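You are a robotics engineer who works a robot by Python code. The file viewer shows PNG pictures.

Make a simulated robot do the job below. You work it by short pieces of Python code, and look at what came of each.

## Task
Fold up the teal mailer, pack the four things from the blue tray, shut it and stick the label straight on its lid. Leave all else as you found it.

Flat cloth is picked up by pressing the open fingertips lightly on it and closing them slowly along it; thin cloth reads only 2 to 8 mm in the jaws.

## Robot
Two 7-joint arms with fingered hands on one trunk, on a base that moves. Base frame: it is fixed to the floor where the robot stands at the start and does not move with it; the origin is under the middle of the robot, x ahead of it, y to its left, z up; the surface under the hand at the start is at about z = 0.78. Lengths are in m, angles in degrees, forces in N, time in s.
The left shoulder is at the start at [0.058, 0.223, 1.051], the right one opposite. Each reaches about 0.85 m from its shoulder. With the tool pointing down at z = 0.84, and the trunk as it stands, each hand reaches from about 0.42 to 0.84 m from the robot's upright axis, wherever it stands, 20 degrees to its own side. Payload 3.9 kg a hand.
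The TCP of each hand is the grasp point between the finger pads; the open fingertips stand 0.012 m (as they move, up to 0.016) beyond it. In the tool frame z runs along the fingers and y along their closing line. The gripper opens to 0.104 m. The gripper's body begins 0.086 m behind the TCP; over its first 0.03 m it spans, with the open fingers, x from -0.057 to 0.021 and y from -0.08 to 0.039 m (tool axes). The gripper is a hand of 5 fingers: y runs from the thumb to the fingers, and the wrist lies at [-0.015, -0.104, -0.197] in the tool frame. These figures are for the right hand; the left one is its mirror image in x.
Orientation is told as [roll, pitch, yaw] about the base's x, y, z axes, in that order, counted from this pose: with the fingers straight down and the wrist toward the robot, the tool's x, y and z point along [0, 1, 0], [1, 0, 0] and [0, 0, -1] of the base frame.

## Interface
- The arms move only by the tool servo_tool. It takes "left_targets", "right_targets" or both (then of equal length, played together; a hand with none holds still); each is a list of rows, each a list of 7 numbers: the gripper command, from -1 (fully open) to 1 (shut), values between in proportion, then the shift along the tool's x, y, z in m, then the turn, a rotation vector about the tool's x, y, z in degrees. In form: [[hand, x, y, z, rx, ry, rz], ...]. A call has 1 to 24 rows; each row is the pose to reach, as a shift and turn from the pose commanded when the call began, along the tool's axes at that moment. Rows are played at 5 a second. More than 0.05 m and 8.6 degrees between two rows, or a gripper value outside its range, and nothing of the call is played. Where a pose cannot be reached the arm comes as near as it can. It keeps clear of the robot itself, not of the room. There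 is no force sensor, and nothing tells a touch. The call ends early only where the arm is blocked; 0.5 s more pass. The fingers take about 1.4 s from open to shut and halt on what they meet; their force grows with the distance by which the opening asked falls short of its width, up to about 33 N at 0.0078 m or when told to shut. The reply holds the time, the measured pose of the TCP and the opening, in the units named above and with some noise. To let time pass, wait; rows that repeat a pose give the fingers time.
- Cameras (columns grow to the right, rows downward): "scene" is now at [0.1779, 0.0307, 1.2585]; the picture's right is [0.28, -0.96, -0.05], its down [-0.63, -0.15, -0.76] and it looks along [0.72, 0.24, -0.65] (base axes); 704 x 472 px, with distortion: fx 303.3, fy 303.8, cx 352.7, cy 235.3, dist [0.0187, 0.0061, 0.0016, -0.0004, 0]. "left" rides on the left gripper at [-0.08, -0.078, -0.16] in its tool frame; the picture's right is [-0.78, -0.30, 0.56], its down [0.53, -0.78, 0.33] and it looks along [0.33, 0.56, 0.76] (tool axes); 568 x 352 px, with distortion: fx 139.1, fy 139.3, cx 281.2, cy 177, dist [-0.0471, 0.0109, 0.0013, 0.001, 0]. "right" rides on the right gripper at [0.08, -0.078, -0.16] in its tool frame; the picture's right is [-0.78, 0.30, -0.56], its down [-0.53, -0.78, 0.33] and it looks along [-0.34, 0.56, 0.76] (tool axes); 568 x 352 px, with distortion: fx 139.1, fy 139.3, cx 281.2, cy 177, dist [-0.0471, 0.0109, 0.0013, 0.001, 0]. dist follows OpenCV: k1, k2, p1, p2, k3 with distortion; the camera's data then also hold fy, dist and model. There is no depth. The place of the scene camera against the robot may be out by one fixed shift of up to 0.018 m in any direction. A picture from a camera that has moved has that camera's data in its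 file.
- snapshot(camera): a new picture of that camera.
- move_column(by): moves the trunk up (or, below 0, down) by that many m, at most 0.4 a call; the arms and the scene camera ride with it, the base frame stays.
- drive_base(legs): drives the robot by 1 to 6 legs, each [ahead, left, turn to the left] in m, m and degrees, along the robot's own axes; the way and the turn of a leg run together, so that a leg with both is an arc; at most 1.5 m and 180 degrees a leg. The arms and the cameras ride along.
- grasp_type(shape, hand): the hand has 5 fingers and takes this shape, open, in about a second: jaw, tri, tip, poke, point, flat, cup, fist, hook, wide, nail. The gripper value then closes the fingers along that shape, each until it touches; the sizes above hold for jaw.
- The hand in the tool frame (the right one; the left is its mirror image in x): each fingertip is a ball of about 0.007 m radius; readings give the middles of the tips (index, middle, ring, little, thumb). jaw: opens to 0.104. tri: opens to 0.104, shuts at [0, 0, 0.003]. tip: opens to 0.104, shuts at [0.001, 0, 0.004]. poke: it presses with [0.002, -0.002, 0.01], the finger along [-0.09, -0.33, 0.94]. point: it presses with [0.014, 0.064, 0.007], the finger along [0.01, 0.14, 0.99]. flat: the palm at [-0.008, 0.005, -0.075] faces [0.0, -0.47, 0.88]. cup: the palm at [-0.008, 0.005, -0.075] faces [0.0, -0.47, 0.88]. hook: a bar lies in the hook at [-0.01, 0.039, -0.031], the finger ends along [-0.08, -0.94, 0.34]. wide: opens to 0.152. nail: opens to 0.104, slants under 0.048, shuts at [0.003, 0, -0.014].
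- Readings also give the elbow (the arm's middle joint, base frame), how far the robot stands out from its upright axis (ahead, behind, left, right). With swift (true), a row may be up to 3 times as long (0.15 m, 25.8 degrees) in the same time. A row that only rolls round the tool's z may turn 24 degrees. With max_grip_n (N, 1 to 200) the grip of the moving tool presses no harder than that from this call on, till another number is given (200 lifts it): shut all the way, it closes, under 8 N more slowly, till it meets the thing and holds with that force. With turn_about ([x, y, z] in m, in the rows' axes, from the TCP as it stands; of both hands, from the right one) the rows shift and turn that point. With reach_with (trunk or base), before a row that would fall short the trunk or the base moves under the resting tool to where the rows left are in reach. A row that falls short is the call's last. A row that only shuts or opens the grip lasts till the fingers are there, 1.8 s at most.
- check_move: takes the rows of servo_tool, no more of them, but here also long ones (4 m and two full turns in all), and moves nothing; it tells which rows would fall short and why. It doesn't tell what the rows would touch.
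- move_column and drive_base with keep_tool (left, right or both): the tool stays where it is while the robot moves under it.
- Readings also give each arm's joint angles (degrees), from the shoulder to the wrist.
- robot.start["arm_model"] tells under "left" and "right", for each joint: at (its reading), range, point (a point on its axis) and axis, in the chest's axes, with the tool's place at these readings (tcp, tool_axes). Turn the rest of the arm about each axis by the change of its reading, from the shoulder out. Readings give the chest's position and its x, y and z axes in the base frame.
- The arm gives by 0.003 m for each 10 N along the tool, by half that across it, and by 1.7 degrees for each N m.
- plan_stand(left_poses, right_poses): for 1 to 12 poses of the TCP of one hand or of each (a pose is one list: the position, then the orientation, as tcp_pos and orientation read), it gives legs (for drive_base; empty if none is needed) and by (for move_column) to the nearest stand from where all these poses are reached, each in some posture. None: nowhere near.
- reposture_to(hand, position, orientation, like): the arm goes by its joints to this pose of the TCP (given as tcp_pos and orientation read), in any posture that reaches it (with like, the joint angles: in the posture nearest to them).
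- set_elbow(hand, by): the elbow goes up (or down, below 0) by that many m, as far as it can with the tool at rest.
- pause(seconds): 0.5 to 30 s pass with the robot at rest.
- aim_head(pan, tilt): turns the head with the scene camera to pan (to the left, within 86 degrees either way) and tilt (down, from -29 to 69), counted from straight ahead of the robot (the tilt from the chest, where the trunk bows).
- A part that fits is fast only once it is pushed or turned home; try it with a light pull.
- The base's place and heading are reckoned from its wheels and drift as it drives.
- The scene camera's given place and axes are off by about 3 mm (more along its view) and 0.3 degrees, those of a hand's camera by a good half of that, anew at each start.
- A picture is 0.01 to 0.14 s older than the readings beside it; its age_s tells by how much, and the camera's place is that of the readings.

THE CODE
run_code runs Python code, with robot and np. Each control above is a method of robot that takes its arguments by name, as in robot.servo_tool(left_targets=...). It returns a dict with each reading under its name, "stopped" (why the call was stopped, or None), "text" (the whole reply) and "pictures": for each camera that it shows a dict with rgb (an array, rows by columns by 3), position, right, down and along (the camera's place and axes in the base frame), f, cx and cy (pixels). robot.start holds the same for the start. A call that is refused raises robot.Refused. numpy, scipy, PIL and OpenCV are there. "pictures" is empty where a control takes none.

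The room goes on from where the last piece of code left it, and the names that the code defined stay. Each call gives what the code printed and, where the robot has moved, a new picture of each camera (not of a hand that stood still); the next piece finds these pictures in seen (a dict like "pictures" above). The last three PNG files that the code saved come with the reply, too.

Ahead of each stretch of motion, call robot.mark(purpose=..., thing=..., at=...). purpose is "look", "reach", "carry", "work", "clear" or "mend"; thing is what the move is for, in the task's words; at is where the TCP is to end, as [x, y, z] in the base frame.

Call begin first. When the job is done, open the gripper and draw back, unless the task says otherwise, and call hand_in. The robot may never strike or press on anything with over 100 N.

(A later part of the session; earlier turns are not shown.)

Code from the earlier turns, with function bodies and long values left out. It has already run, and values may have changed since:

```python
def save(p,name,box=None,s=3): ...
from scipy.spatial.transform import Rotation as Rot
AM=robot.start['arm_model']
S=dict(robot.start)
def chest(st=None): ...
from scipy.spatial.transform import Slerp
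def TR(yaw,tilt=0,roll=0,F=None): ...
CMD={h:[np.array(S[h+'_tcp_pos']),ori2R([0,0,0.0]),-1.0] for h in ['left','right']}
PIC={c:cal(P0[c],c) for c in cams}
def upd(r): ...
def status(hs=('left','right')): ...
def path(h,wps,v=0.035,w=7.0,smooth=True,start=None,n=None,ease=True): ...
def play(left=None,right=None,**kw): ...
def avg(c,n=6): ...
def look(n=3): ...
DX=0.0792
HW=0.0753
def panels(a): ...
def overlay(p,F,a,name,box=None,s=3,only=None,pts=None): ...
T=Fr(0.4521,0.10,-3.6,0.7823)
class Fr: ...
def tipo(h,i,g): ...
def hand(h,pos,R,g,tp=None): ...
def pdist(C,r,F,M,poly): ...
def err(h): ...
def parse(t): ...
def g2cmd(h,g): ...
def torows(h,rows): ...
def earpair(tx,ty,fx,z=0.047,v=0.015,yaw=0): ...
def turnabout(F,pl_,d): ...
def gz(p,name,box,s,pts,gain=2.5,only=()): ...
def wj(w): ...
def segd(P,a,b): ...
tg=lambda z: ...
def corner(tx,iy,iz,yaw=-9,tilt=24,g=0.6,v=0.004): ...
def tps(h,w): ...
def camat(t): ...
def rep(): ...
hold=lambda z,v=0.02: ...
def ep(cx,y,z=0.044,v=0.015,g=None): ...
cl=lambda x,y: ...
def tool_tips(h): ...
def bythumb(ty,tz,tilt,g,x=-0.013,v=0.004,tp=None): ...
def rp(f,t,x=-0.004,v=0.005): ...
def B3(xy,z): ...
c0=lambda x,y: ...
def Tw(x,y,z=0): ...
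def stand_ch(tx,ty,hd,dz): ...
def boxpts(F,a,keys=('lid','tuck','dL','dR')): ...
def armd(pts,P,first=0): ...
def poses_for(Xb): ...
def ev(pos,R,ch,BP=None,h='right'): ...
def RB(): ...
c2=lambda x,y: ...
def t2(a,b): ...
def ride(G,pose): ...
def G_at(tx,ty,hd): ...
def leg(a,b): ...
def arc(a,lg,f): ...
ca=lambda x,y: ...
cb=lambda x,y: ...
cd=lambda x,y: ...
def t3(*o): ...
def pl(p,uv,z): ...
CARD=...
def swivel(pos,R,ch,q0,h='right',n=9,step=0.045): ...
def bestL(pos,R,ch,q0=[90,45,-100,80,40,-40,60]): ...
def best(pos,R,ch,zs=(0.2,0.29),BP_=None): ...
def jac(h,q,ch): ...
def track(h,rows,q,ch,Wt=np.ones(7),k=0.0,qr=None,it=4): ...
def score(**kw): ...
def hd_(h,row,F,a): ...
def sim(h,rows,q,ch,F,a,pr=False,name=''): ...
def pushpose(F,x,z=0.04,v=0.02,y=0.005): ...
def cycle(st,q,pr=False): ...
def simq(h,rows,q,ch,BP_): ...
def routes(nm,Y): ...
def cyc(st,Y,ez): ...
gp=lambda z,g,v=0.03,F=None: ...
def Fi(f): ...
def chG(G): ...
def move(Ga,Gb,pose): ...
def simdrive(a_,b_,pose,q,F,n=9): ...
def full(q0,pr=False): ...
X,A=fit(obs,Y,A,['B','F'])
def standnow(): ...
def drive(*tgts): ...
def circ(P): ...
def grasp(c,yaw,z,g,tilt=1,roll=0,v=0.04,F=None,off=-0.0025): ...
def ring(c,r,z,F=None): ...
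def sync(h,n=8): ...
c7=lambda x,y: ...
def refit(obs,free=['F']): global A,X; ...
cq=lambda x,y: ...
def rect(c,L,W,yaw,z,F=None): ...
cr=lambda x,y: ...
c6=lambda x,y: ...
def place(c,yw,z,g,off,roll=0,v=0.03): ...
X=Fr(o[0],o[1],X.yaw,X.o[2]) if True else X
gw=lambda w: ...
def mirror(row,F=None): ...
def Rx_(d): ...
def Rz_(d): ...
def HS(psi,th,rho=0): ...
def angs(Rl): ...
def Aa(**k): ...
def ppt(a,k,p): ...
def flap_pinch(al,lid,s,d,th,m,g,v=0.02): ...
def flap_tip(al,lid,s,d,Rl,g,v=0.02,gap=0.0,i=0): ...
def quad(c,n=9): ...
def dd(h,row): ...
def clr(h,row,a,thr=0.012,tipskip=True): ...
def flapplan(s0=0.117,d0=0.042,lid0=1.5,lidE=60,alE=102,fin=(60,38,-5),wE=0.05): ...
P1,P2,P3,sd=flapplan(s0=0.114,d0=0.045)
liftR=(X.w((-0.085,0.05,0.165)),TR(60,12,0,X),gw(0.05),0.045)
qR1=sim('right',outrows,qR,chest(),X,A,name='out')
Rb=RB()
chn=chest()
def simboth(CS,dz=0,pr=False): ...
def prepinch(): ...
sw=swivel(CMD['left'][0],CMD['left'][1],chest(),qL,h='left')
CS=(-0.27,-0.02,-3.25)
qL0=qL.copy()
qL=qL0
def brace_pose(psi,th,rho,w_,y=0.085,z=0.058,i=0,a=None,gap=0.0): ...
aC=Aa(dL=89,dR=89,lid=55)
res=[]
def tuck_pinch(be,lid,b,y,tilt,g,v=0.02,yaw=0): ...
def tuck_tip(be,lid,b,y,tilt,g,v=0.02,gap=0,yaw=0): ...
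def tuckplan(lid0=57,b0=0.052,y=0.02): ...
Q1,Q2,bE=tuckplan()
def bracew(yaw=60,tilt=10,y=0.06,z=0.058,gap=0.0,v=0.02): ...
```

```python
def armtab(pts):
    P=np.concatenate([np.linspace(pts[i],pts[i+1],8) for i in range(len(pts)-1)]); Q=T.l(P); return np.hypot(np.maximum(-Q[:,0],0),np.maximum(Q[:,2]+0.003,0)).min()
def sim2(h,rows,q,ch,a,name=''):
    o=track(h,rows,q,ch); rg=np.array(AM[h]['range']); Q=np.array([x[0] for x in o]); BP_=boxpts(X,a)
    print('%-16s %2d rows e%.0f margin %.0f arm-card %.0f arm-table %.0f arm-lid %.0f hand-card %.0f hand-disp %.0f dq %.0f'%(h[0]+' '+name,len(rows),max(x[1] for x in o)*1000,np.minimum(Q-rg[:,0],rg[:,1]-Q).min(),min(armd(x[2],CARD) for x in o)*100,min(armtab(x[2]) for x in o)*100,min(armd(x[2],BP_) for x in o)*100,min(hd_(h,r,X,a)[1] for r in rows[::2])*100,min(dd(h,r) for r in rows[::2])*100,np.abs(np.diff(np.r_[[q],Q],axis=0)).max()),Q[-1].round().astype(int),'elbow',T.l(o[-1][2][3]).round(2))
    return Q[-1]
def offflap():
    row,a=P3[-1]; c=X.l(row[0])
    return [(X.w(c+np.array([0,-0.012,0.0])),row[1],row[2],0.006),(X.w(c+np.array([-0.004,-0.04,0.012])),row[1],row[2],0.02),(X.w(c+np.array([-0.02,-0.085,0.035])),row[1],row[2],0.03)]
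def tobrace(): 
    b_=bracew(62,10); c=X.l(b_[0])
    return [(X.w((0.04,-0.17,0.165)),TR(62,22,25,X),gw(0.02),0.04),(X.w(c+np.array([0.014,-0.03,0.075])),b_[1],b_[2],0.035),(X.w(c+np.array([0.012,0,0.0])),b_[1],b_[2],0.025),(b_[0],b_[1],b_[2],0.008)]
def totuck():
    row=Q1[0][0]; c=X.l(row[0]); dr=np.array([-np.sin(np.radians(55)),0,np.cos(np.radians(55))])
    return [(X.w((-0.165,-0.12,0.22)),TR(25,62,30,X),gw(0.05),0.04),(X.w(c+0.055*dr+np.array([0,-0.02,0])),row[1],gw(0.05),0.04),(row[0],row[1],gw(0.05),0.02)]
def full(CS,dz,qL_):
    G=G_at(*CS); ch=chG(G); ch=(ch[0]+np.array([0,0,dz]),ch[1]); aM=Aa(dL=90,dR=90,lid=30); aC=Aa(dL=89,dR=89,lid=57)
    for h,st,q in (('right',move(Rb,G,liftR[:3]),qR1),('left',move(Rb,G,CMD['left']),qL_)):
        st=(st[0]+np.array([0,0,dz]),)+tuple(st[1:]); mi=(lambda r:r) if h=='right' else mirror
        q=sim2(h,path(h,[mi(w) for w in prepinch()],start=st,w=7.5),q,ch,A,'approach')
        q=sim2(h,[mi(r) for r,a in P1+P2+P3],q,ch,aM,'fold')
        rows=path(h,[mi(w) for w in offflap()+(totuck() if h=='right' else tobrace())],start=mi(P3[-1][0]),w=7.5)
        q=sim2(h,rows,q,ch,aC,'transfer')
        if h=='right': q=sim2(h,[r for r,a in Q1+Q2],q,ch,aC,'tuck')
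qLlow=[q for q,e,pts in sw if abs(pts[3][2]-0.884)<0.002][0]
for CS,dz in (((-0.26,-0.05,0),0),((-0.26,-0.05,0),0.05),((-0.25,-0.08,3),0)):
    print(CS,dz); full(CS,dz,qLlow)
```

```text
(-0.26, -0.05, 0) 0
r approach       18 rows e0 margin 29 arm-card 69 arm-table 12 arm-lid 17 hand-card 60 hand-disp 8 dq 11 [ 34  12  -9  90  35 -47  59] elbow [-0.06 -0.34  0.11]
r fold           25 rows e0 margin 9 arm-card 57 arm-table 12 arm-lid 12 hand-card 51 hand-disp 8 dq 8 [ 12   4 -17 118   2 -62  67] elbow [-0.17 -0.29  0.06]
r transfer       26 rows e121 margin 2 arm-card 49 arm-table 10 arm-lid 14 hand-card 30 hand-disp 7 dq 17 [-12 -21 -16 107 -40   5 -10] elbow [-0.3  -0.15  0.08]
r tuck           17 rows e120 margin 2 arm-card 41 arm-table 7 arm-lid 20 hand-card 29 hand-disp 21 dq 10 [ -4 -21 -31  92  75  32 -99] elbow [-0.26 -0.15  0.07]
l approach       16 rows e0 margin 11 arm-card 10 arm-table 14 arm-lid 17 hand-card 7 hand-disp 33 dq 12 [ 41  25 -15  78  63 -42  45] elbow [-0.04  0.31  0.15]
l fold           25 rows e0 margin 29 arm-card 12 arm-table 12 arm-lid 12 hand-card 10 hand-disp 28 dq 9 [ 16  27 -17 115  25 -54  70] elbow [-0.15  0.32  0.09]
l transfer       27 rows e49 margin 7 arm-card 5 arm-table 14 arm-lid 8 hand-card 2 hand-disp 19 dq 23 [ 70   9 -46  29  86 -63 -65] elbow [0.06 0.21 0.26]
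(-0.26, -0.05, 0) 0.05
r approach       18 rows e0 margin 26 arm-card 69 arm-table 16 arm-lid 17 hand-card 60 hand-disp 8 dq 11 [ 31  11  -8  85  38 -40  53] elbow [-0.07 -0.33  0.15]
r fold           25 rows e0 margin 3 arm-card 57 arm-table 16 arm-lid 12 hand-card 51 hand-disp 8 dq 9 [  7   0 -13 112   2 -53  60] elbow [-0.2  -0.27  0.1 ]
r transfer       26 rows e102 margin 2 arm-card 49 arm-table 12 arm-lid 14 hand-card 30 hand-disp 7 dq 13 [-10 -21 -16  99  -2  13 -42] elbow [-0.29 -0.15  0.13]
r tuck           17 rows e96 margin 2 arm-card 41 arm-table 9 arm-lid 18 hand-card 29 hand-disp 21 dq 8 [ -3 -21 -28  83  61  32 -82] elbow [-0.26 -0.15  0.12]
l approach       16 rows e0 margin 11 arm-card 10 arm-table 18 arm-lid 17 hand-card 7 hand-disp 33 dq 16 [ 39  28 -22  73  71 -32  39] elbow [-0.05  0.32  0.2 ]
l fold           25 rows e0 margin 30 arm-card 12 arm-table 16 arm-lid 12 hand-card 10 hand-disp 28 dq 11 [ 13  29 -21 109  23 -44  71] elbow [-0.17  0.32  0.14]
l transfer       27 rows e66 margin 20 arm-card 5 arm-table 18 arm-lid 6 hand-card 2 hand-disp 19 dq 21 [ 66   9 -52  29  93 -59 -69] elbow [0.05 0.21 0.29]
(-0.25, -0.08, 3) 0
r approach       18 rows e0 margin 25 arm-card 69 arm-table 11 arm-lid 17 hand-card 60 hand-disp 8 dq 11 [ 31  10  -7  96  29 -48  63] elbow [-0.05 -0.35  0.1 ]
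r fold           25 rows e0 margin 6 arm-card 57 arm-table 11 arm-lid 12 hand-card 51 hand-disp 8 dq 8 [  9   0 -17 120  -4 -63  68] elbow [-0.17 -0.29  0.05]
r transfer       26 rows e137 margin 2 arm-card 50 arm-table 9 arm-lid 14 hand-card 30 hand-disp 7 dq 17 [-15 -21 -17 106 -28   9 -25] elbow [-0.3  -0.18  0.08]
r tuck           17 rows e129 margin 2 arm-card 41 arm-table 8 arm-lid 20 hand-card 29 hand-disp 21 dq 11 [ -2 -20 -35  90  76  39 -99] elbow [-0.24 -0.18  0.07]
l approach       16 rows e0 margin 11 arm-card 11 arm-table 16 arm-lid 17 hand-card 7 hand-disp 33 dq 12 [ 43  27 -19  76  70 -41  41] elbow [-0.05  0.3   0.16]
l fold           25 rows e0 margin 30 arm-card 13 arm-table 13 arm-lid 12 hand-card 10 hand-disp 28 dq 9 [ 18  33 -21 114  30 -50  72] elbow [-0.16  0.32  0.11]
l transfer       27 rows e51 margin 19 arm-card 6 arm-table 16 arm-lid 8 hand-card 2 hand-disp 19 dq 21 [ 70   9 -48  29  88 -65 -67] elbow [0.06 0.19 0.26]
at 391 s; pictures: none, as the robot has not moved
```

```python
def offflap():
    row,a=P3[-1]; c=X.l(row[0])
    return [(X.w(c+np.array([0,-0.012,0.0])),row[1],row[2],0.006),(X.w(c+np.array([-0.004,-0.035,0.01])),row[1],row[2],0.02),(X.w(c+np.array([-0.012,-0.06,0.022])),row[1],row[2],0.03)]
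def tobrace(): 
    b_=bracew(58,14); c=X.l(b_[0])
    return [(X.w((0.03,-0.16,0.165)),X.R@Slerp([0,1],Rot.from_matrix([X.R.T@P3[-1][0][1],X.R.T@b_[1]]))(0.6).as_matrix(),gw(0.02),0.04),(X.w(c+np.array([0.008,-0.035,0.055])),b_[1],b_[2],0.035),(X.w(c+np.array([0.012,0,0.0])),b_[1],b_[2],0.025),(b_[0],b_[1],b_[2],0.008)]
def full(CS,dz,qL_,qR_,tuckhand='left',hs=('right','left')):
    G=G_at(*CS); ch=chG(G); ch=(ch[0]+np.array([0,0,dz]),ch[1]); aM=Aa(dL=90,dR=90,lid=30); aC=Aa(dL=89,dR=89,lid=57)
    for h,st,q in (('right',move(Rb,G,liftR[:3]),qR_),('left',move(Rb,G,CMD['left']),qL_)):
        if h not in hs: continue
        st=(st[0]+np.array([0,0,dz]),)+tuple(st[1:]); mi=(lambda r:r) if h=='right' else mirror
        q=sim2(h,path(h,[mi(w) for w in prepinch()],start=st,w=7.5),q,ch,A,'approach')
        q=sim2(h,[mi(r) for r,a in P1+P2+P3],q,ch,aM,'fold')
        rows=path(h,[mi(w) for w in offflap()+(totuck() if h==tuckhand else tobrace())],start=mi(P3[-1][0]),w=7.5)
        q=sim2(h,rows,q,ch,aC,'transfer')
        if h==tuckhand: q=sim2(h,[mi(r) for r,a in Q1+Q2],q,ch,aC,'tuck')
for CS in ((-0.25,-0.06,0),(-0.25,-0.14,8)):
    print(CS); full(CS,0,qL,qR1,hs=('right',))
    for zt in (0.893,0.923,1.032):
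        q_=[q for q,e,pts in sw if abs(pts[3][2]-zt)<0.002][0]; print('  left elbow',zt); full(CS,0,q_,qR1,hs=('left',))
```

```text
(-0.25, -0.06, 0)
r approach       18 rows e0 margin 27 arm-card 69 arm-table 12 arm-lid 17 hand-card 60 hand-disp 8 dq 10 [ 33  11  -9  93  33 -47  61] elbow [-0.06 -0.34  0.11]
r fold           25 rows e0 margin 8 arm-card 57 arm-table 11 arm-lid 12 hand-card 51 hand-disp 8 dq 8 [ 11   3 -18 119   0 -63  67] elbow [-0.17 -0.29  0.05]
r transfer       22 rows e0 margin 18 arm-card 61 arm-table 13 arm-lid 9 hand-card 52 hand-disp 6 dq 13 [ 64   5 -39  37  72 -52 -49] elbow [ 0.06 -0.3   0.23]
  left elbow 0.893
l approach       16 rows e0 margin 11 arm-card 9 arm-table 17 arm-lid 17 hand-card 7 hand-disp 33 dq 16 [ 44  37 -30  80  70 -31  53] elbow [-0.04  0.35  0.18]
l fold           25 rows e0 margin 27 arm-card 10 arm-table 13 arm-lid 12 hand-card 10 hand-disp 28 dq 10 [ 20  41 -28 117  24 -48  86] elbow [-0.14  0.37  0.14]
l transfer       25 rows e0 margin 4 arm-card 14 arm-table 16 arm-lid 14 hand-card 9 hand-disp 23 dq 14 [ -5 -19 -22 118 -51 -14  26] elbow [-0.25  0.05  0.07]
l tuck           17 rows e28 margin 2 arm-card 40 arm-table 8 arm-lid 16 hand-card 37 hand-disp 19 dq 7 [-14 -21 -13 108 -40  -2  13] elbow [-0.3   0.04  0.08]
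  left elbow 0.923
l approach       16 rows e0 margin 11 arm-card 8 arm-table 19 arm-lid 17 hand-card 7 hand-disp 33 dq 24 [ 60  48 -62  80  79 -14  65] elbow [-0.03  0.4   0.26]
l fold           25 rows e0 margin 27 arm-card 9 arm-table 17 arm-lid 12 hand-card 10 hand-disp 28 dq 15 [ 33  52 -47 117  17 -42 107] elbow [-0.11  0.41  0.2 ]
l transfer       25 rows e0 margin 7 arm-card 14 arm-table 13 arm-lid 14 hand-card 9 hand-disp 23 dq 14 [ 15  12 -46 118 -66 -49  66] elbow [-0.15  0.22  0.06]
l tuck           17 rows e0 margin 26 arm-card 27 arm-table 9 arm-lid 16 hand-card 37 hand-disp 19 dq 5 [  7  13 -47 107 -71 -46  77] elbow [-0.2   0.22  0.05]
  left elbow 1.032
l approach       16 rows e0 margin 11 arm-card 8 arm-table 19 arm-lid 17 hand-card 7 hand-disp 33 dq 45 [  92   49 -114   80  100    9   70] elbow [-0.    0.4   0.36]
l fold           25 rows e89 margin 2 arm-card 9 arm-table 19 arm-lid 11 hand-card 10 hand-disp 28 dq 23 [ 109   46 -145  117  162   42    8] elbow [0.   0.39 0.43]
l transfer       25 rows e7 margin 2 arm-card 14 arm-table 19 arm-lid 14 hand-card 9 hand-disp 23 dq 21 [  77   24 -113  118  141  102  -75] elbow [0.06 0.28 0.28]
l tuck           17 rows e0 margin 9 arm-card 18 arm-table 9 arm-lid 16 hand-card 37 hand-disp 19 dq 3 [  65   21 -117  107  142   98  -66] elbow [0.04 0.27 0.22]
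(-0.25, -0.14, 8)
r approach       19 rows e0 margin 22 arm-card 69 arm-table 10 arm-lid 17 hand-card 60 hand-disp 8 dq 11 [ 28   6  -6  99  19 -50  68] elbow [-0.04 -0.37  0.09]
r fold           25 rows e3 margin 2 arm-card 57 arm-table 10 arm-lid 12 hand-card 51 hand-disp 8 dq 8 [  8  -6 -20 119 -15 -64  71] elbow [-0.16 -0.31  0.05]
r transfer       22 rows e0 margin 15 arm-card 61 arm-table 11 arm-lid 9 hand-card 52 hand-disp 6 dq 12 [ 60   8 -39  47  62 -50 -34] elbow [ 0.08 -0.35  0.21]
  left elbow 0.893
l approach       16 rows e0 margin 11 arm-card 11 arm-table 19 arm-lid 17 hand-card 7 hand-disp 33 dq 23 [ 56  34 -42  63 100 -32  26] elbow [-0.06  0.29  0.22]
l fold           25 rows e0 margin 37 arm-card 13 arm-table 19 arm-lid 12 hand-card 10 hand-disp 28 dq 20 [ 42  54 -54 107  35 -30  91] elbow [-0.16  0.36  0.22]
l transfer       25 rows e0 margin 7 arm-card 14 arm-table 16 arm-lid 14 hand-card 9 hand-disp 23 dq 24 [ -2 -16 -15 119   5 -15 -22] elbow [-0.26 -0.01  0.06]
l tuck           17 rows e0 margin 7 arm-card 42 arm-table 9 arm-lid 16 hand-card 37 hand-disp 19 dq 4 [ -9 -13 -13 109   7  -8 -21] elbow [-0.3   0.    0.06]
  left elbow 0.923
l approach       16 rows e0 margin 11 arm-card 10 arm-table 19 arm-lid 17 hand-card 7 hand-disp 33 dq 48 [ 63  39 -59  63 117 -25  21] elbow [-0.06  0.31  0.25]
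l fold           25 rows e0 margin 37 arm-card 12 arm-table 19 arm-lid 12 hand-card 10 hand-disp 28 dq 37 [ 52  57 -68 107  28 -26 105] elbow [-0.15  0.37  0.26]
l transfer       25 rows e0 margin 11 arm-card 14 arm-table 15 arm-lid 14 hand-card 9 hand-disp 23 dq 13 [  2  -4 -23 119 -34 -18  26] elbow [-0.25  0.05  0.05]
l tuck           17 rows e0 margin 10 arm-card 42 arm-table 9 arm-lid 16 hand-card 37 hand-disp 19 dq 5 [ -7  -5 -19 109 -37 -10  28] elbow [-0.29  0.04  0.05]
  left elbow 1.032
l approach       16 rows e0 margin 9 arm-card 11 arm-table 19 arm-lid 17 hand-card 7 hand-disp 33 dq 41 [ 100   35 -135   63   64   25  120] elbow [-0.02  0.3   0.4 ]
l fold           25 rows e0 margin 12 arm-card 13 arm-table 19 arm-lid 12 hand-card 10 hand-disp 28 dq 30 [ 51  57 -66 107  30 -27 103] elbow [-0.15  0.37  0.25]
l transfer       25 rows e0 margin 11 arm-card 14 arm-table 15 arm-lid 14 hand-card 9 hand-disp 23 dq 13 [  1  -6 -21 119 -29 -17  19] elbow [-0.25  0.04  0.05]
l tuck           17 rows e0 margin 11 arm-card 42 arm-table 9 arm-lid 16 hand-card 37 hand-disp 19 dq 5 [ -7  -7 -18 109 -31 -10  21] elbow [-0.3   0.03  0.05]
at 391 s; pictures: none, as the robot has not moved
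```

```python
CS=(-0.25,-0.05,-1); a0=tuple(standnow())
ptsL=jac('left',qL,chn)[2]
G0=Rb
def simdrive2(stands,poseR,qR_,n=9):
    ptsR=jac('right',qR_,chn)[2]
    for a_,b_ in zip(stands[:-1],stands[1:]):
        lg=leg(a_,b_); out=[]
        for f in np.linspace(0,1,n):
            G=G_at(*arc(a_,lg,f)); pr_=move(Rb,G,poseR); pl_=move(Rb,G,CMD['left']); dB,dC=hd_('right',pr_,X,A); dBl,dCl=hd_('left',pl_,X,A)
            out.append((dB[0],dd('right',pr_),dBl[0],dCl,armd(G.w(Rb.l(ptsL)),CARD),armtab(G.w(Rb.l(ptsL)))))
        print(lg,'R-box %.0f R-disp %.0f L-box %.0f L-card %.0f Larm-card %.0f Larm-table %.0f'%tuple(np.array(out).min(0)*100),(np.array(out)[:,3]*100).round())
simdrive2([a0,CS],liftR[:3],qR1)
simdrive2([a0,(-0.36,0.02,4),CS],liftR[:3],qR1)
simdrive2([a0,(-0.34,0.0,2),CS],liftR[:3],qR1)
```

```text
[0.0331, -0.2269, -22.3] R-box 7 R-disp 10 L-box 14 L-card 2 Larm-card 17 Larm-table 19 [12. 10.  7.  4.  2.  3.  6. 10. 15.]
[-0.0693, -0.1348, -17.3] R-box 8 R-disp 15 L-box 29 L-card 8 Larm-card 24 Larm-table 23 [12. 11. 10.  9.  9.  8.  8.  8. 10.]
[0.1082, -0.0729, -5.0] R-box 16 R-disp 13 L-box 14 L-card 10 Larm-card 20 Larm-table 19 [10. 10. 10. 10. 11. 12. 13. 14. 15.]
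[-0.0513, -0.1598, -19.3] R-box 8 R-disp 13 L-box 25 L-card 6 Larm-card 22 Larm-table 21 [12. 11.  9.  8.  7.  6.  6.  8. 11.]
[0.0896, -0.0508, -3.0] R-box 18 R-disp 13 L-box 14 L-card 11 Larm-card 20 Larm-table 19 [11. 11. 11. 12. 12. 13. 13. 14. 15.]
at 391 s; pictures: none, as the robot has not moved
```

```python
robot.mark(purpose='clear',thing='remote in the mailer',at=[float(v) for v in liftR[0]])
p0,R0_,_=CMD['right']; go=gw(0.043)
rows=[(p0,R0_,go)]+path('right',[(p0+np.array([0,0,0.015]),None,go,0.018),(p0+np.array([0,0,0.06]),None,go,0.035),(X.w((-0.03,0.05,0.12)),TR(65,5,0,X),gw(0.045),0.04),liftR],start=(p0,R0_,go))
r=play(right=rows); look(3); PKs=PIC['scene']; PKr=PIC['right']
save(PIC['scene'],'a.png',(280,160,410,270),8); save(PIC['right'],'b.png',(200,110,380,310),5)
status()
```

```text
left B [0.0255 0.5967 0.1779] ori [-0.3, -61.7, 9.6] err [-0.1  0.   0.2] 0.4 deg w 0.0515 jaw q [-10.7, 69.9, -25.9, 134.2, -66.6, -47.4, 115.1]
right B [0.0971 0.0142 0.1658] ori [0.0, -11.5, 53.3] err [ 0.2  1.2 -1.5] 0.5 deg w 0.0478 jaw q [24.2, 60.2, -8.3, 108.6, 78.3, -64.9, -14.1]
t 394.3 stopped None chest [0.1218, 0.2802, 1.1594]
at 394 s; pictures: scene, right, a.png, b.png
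```

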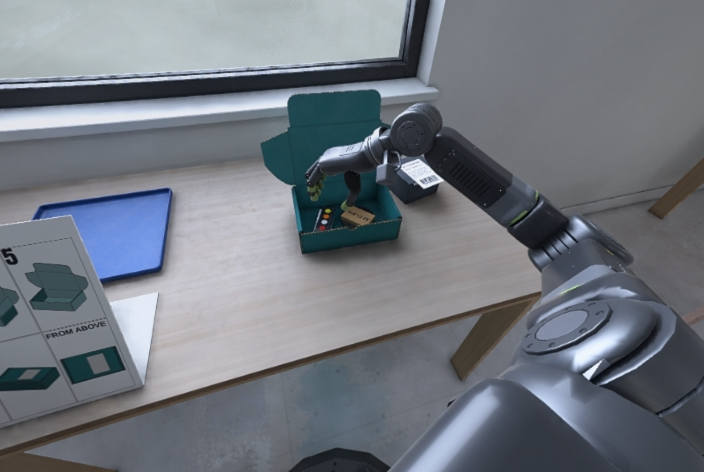

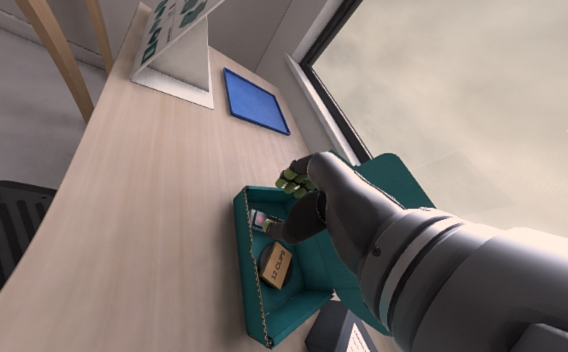

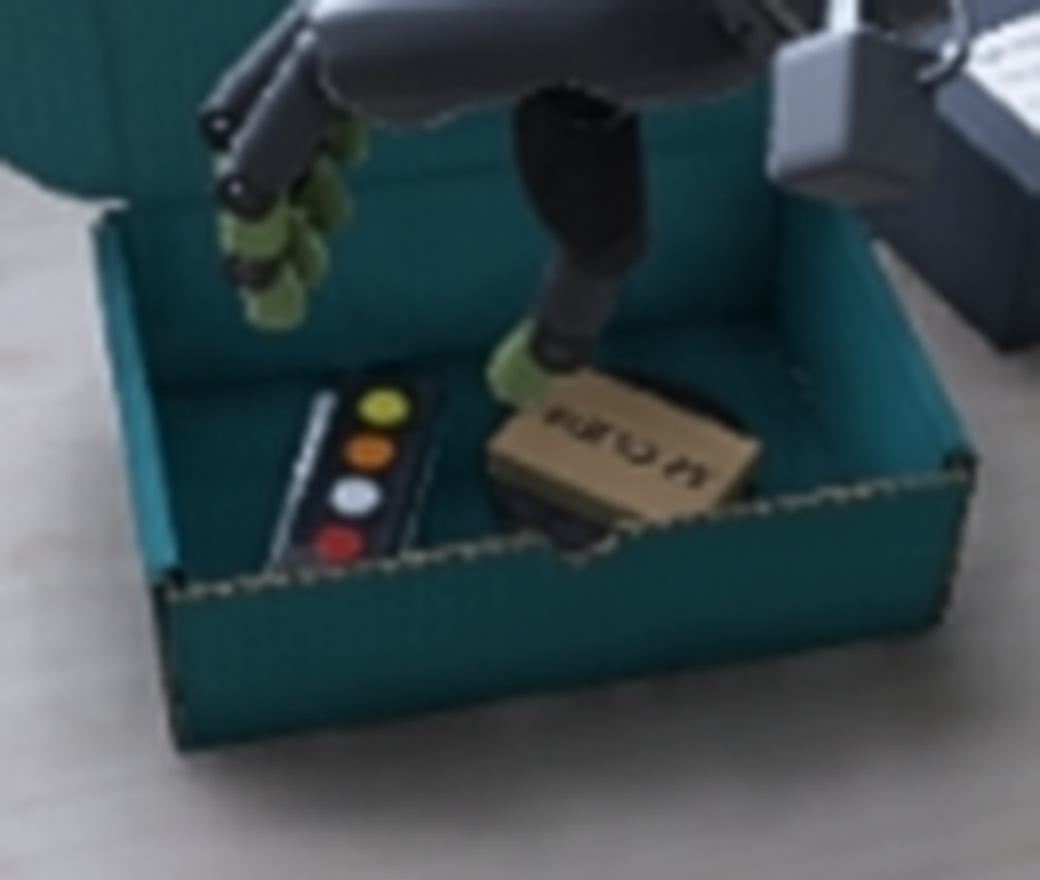

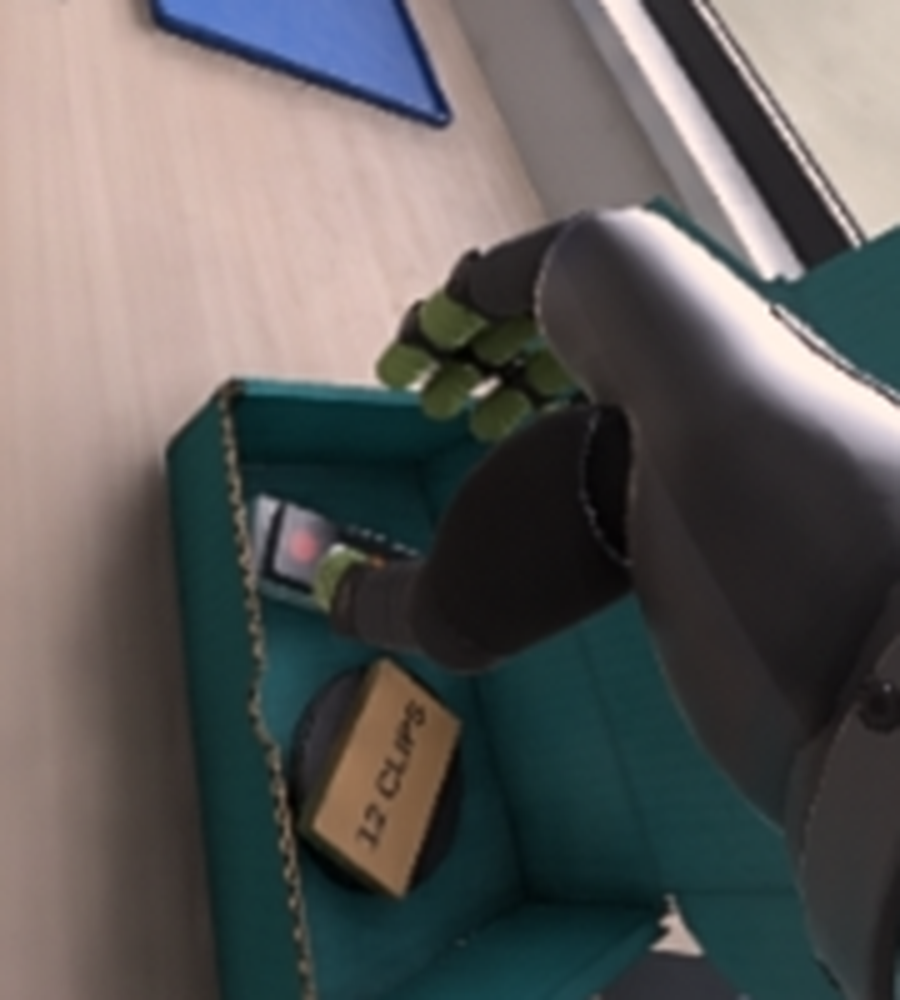

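```python
robot.mark(purpose='reach',thing='dust flaps of the mailer',at=[float(v) for v in P1[0][0][0]])
r=upd(robot.set_elbow(hand='left',by=-0.135)); print(S['left_joint angles'],S['stopped'],err('left'))
drive((-0.35,0.0,3),CS)
r=upd(robot.aim_head(pan=0,tilt=42))
look(4); status()
overlay(PIC['scene'],X,A,'a.png',(230,70,510,340),4,only=['F','B','oL','oR','lid','dL','dR','tuck'])
```

```text
[-22.2, 34.9, 2.9, 134.2, -38.7, -14.6, 69.8] None [-0.00101236 -0.00088723  0.00048721]
drive [[-0.0625, -0.1572, -18.3], [0.0991, -0.0517, -4.0]] -> [-0.245 -0.054 -1.2  ] t 398.6 None err [ 2.8  5.4 -2.5] [-0.6  4.3 -0.1]
left B [0.0969 0.1884 0.1784] ori [-0.1, -61.7, -12.6] err [-3.2  4.2  0.7] 0.1 deg w 0.0515 jaw q [-22.2, 35.0, 2.9, 134.2, -39.0, -14.7, 70.1]
right B [-0.0559 -0.3782  0.1646] ori [-0.1, -11.8, 31.1] err [ 1.5  5.2 -2.7] 0.5 deg w 0.0479 jaw q [24.0, 60.2, -8.0, 108.5, 78.4, -64.6, -14.4]
t 400.0 stopped None chest [0.1847, 0.0665, 1.159]
at 400 s; pictures: scene, right, left, a.png
```

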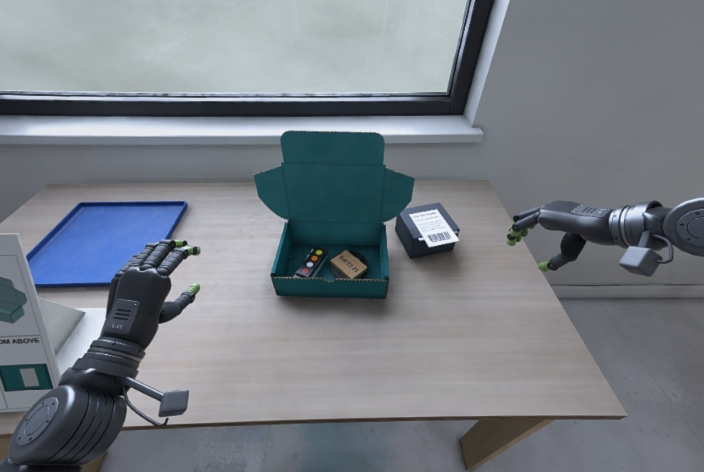

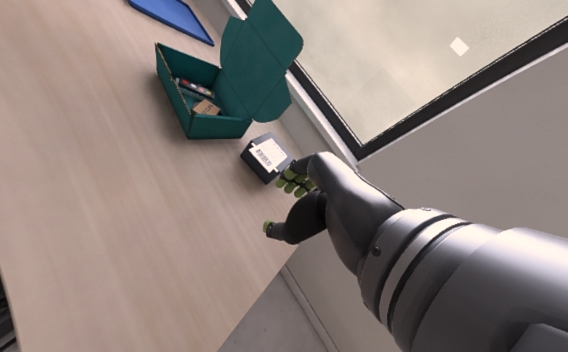

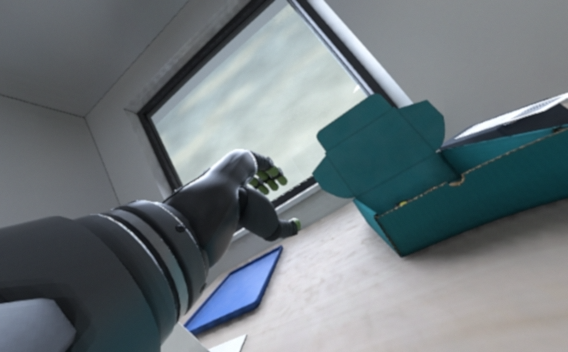

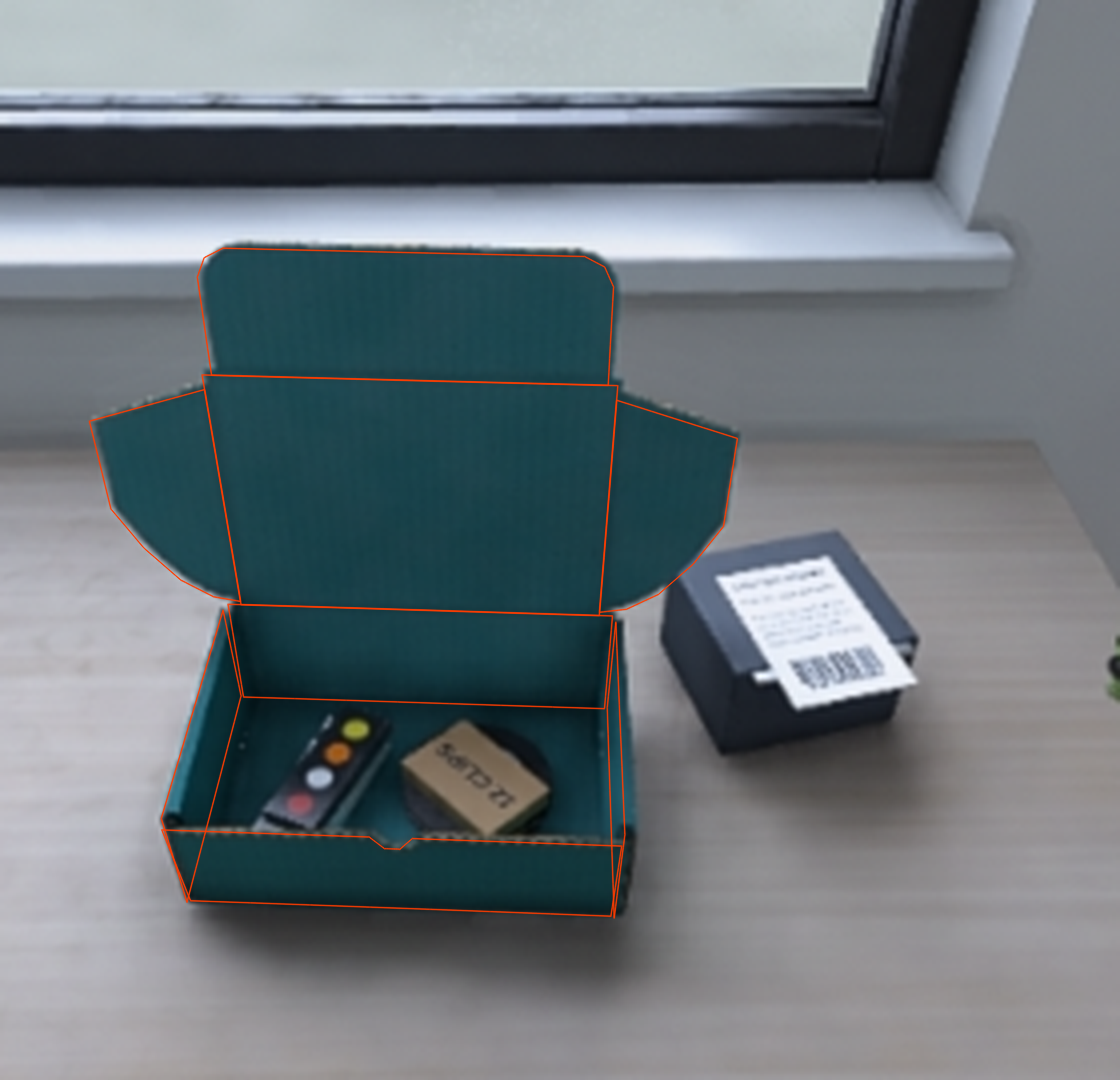

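```python
print(sync('left'),sync('right')); avg('scene',8)
LS0,LR0,LL0=PIC['scene'],PIC['right'],PIC['left']
ks=['F','B','oL','oR','lid','dL','dR','tuck']
overlay(PIC['right'],X,A,'a.png',(140,0,320,200),6,only=ks)
overlay(PIC['left'],X,A,'b.png',(300,80,568,270),5,only=ks)
```

```text
[-2.8  4.9  0.9] [ 1.4  5.4 -2.7]
at 400 s; pictures: a.png, b.png
```

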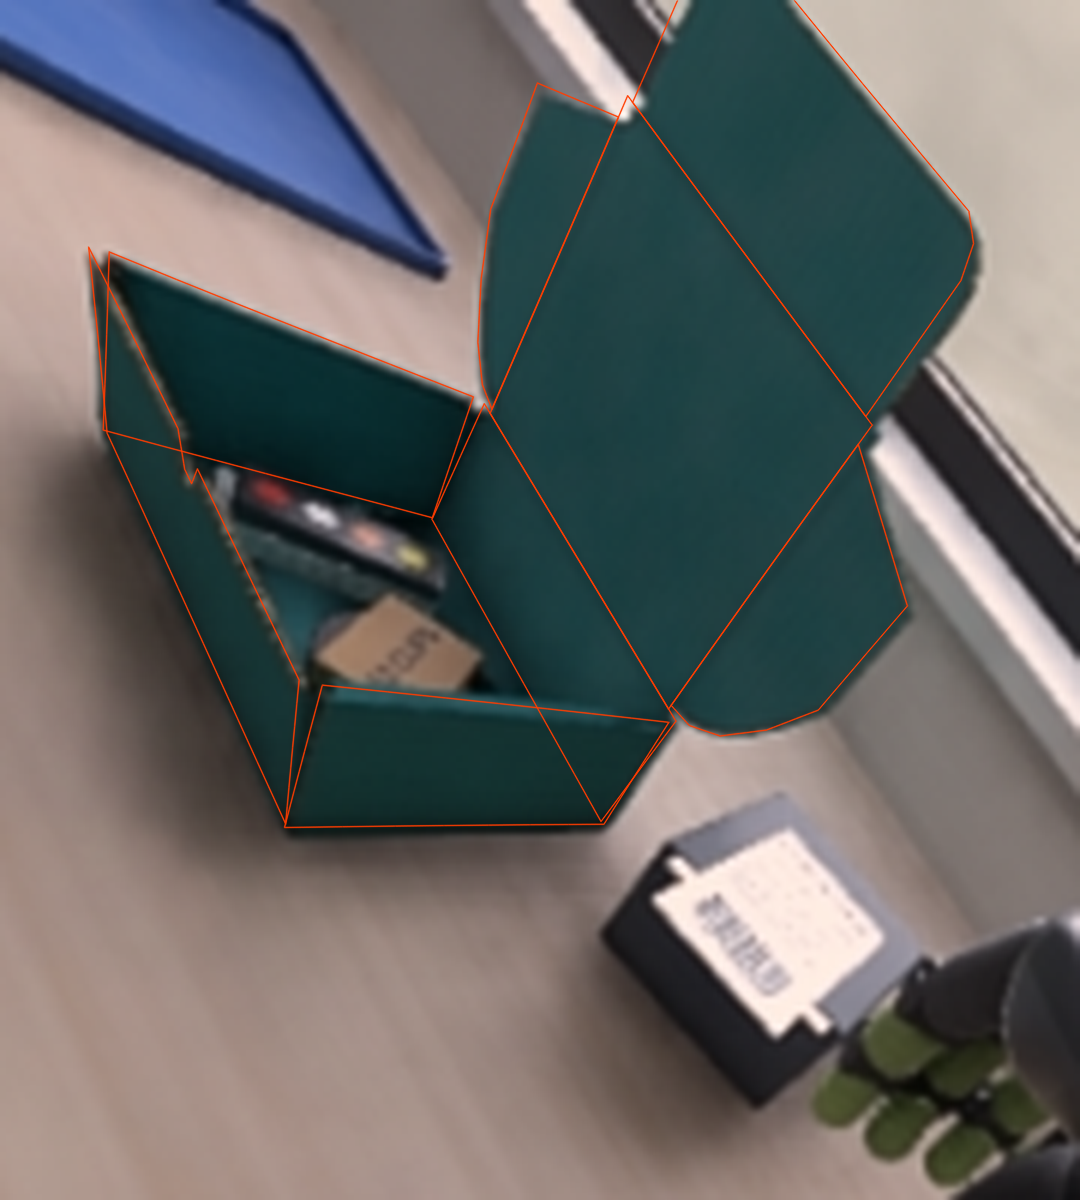

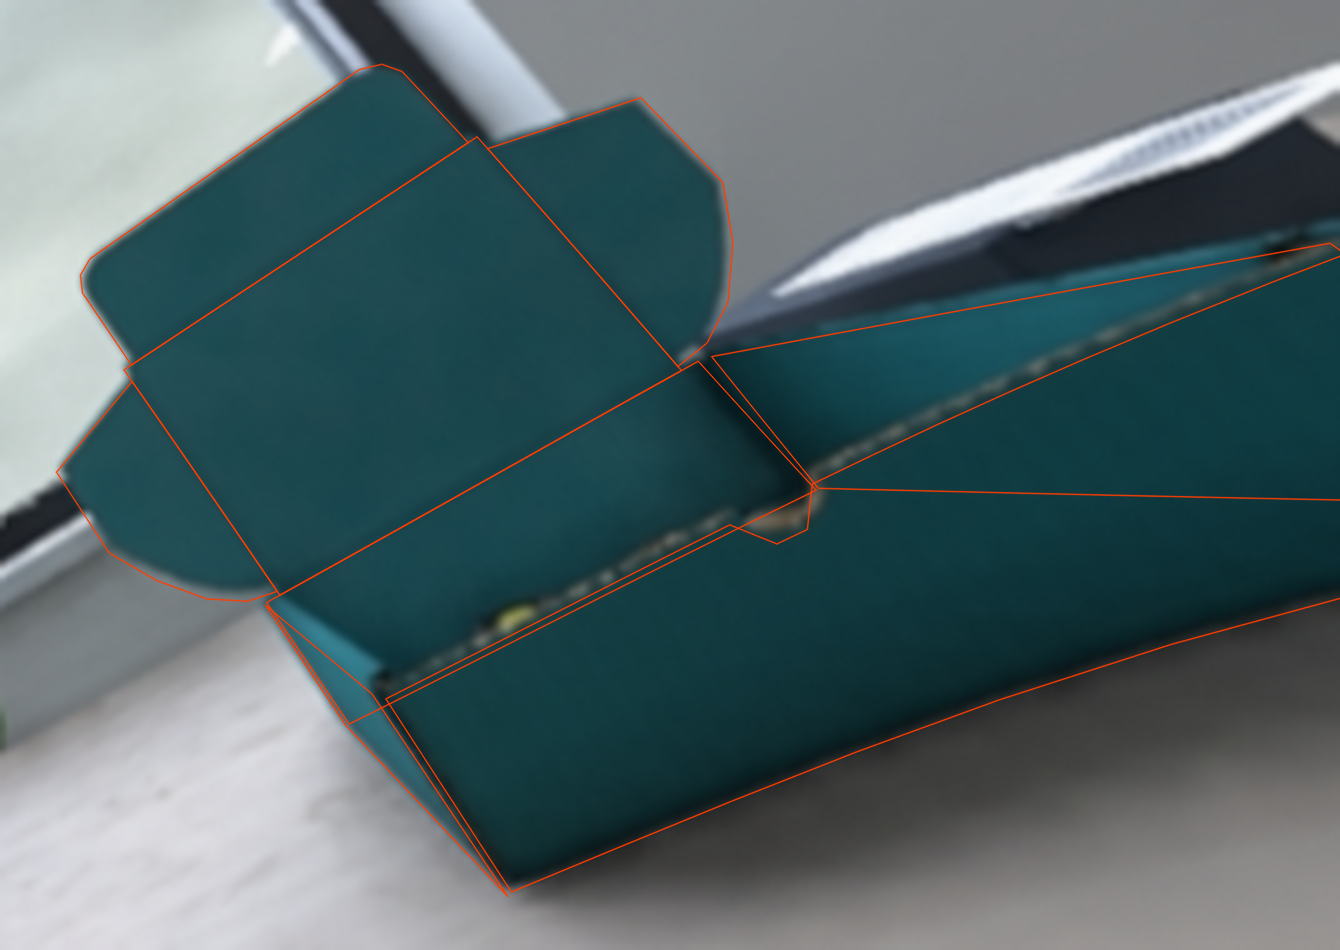

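```python
o=X.w((0.0015,-0.002,0)); X=Fr(o[0],o[1],X.yaw,X.o[2])
P1,P2,P3,sd=flapplan(s0=0.114,d0=0.045)
def prepinch(o=gw(0.058)):
    row,a=P1[0]; c=X.l(row[0])
    return [(X.w(c+np.array([-0.07,-0.045,0.012])),X.R@HS(48,24,-8),o,0.04),(X.w(c+np.array([-0.014,-0.04,0.008])),X.R@HS(60,22,-3),o,0.03),(X.w(c+np.array([-0.003,-0.02,0.003])),row[1],o,0.02),(row[0]+X.R@np.array([-0.003,0,0]),row[1],o,0.015)]
aM=Aa(dL=90,dR=90,lid=30); AP={}
for h in ('right','left'):
    mi=(lambda r:r) if h=='right' else mirror
    AP[h]=path(h,[mi(w) for w in prepinch()[:2]],w=7.5,n=15)
    q=np.array(S[h+'_joint angles'],float)
    q=sim2(h,AP[h],q,chest(),A,'approach'); print([round(hd_(h,r,X,A)[0][0]*100) for r in AP[h]])
    print(np.array([x[0] for x in track(h,AP[h],np.array(S[h+'_joint angles'],float),chest())]).round().astype(int)[::2])
    q=sim2(h,[mi(r) for r,a in P1+P2+P3],q,chest(),aM,'fold')
print(robot.check_move(left_targets=torows('left',AP['left']),right_targets=torows('right',AP['right']))['text'])
```

```text
r approach       15 rows e0 margin 27 arm-card 70 arm-table 12 arm-lid 20 hand-card 62 hand-disp 9 dq 11 [ 30  13  -5  99  30 -51  63] elbow [-0.07 -0.35  0.1 ]
[21, 19, 18, 16, 15, 14, 12, 11, 10, 9, 8, 6, 5, 3, 3]
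[[ 24  59  -8 109  77 -63 -10]
 [ 22  54  -7 110  71 -59   4]
 [ 21  48  -6 112  62 -55  20]
 [ 20  40  -5 114  50 -54  36]
 [ 19  30  -4 116  36 -55  50]
 [ 19  17  -4 117  21 -56  62]
 [ 22   8  -4 112  14 -55  68]
 [ 30  13  -5  99  30 -51  63]]
r fold           25 rows e0 margin 8 arm-card 57 arm-table 11 arm-lid 12 hand-card 52 hand-disp 8 dq 8 [ 10   4 -17 120   1 -63  66] elbow [-0.17 -0.29  0.05]
l approach       15 rows e0 margin 10 arm-card 8 arm-table 18 arm-lid 20 hand-card 7 hand-disp 36 dq 15 [ 43  47 -37  88  60 -26  72] elbow [-0.06  0.4   0.21]
[13, 13, 12, 11, 11, 11, 11, 11, 10, 8, 7, 6, 4, 3, 3]
[[-20  37   1 134 -36 -17  71]
 [-11  42  -4 131 -24 -25  76]
 [ -3  45  -8 128 -13 -31  81]
 [  6  46 -11 124  -1 -34  85]
 [ 14  45 -14 118  10 -37  88]
 [ 21  44 -17 112  20 -38  91]
 [ 31  45 -24 101  36 -34  88]
 [ 43  47 -37  88  60 -26  72]]
l fold           25 rows e0 margin 26 arm-card 9 arm-table 14 arm-lid 12 hand-card 10 hand-disp 28 dq 11 [ 23  45 -34 118  19 -47  96] elbow [-0.12  0.39  0.16]
every row is in reach
left fingertips at the last pose, as now bent (base frame): [[0.898, 0.255, 0.984], [0.897, 0.261, 0.968], [0.894, 0.27, 0.955], [0.89, 0.287, 0.946], [0.836, 0.233, 0.976]]
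right fingertips at the last pose, as now bent (base frame): [[0.847, -0.154, 0.984], [0.844, -0.16, 0.968], [0.839, -0.169, 0.954], [0.831, -0.183, 0.946], [0.792, -0.12, 0.976]]
at 400 s; pictures: scene
```

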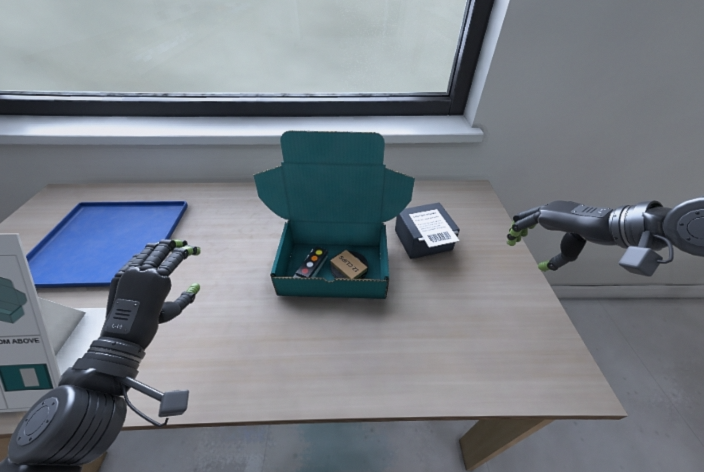

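```python
for h in ('right','left'):
    mi=(lambda r:r) if h=='right' else mirror
    AP[h]=path(h,[mi(w) for w in prepinch()[:1]],w=7.5,n=13)
r=play(left=AP['left'],right=AP['right'],max_grip_n=20)
look(4); status()
for h in ('right','left'):
    pts=jac(h,np.array(S[h+'_joint angles'],float),chest())[2]; print(h,'elbow',T.l(pts[3]).round(3),'arm-card %.3f'%armd(pts,CARD))
overlay(PIC['right'],X,A,'a.png',(120,0,440,300),4,only=ks)
overlay(PIC['left'],X,A,'b.png',(128,0,448,300),4,only=ks)
```

```text
left B [0.2506 0.1123 0.2016] ori [-65.8, -6.9, 31.9] err [ 2.8  1.6 -1.8] 0.4 deg w 0.0568 jaw q [24.8, 42.6, -17.4, 108.1, 27.3, -39.0, 91.0]
right B [ 0.0911 -0.2556  0.2016] ori [65.5, -7.3, -44.9] err [-2.4  3.  -1.8] 0.7 deg w 0.0572 jaw q [19.1, 9.1, -5.5, 116.6, 9.4, -55.9, 72.2]
t 403.9 stopped None chest [0.1848, 0.0669, 1.1583]
right elbow [-0.122 -0.326  0.069] arm-card 0.690
left elbow [-0.111  0.387  0.154] arm-card 0.127
at 404 s; pictures: scene, right, left, a.png, b.png
```

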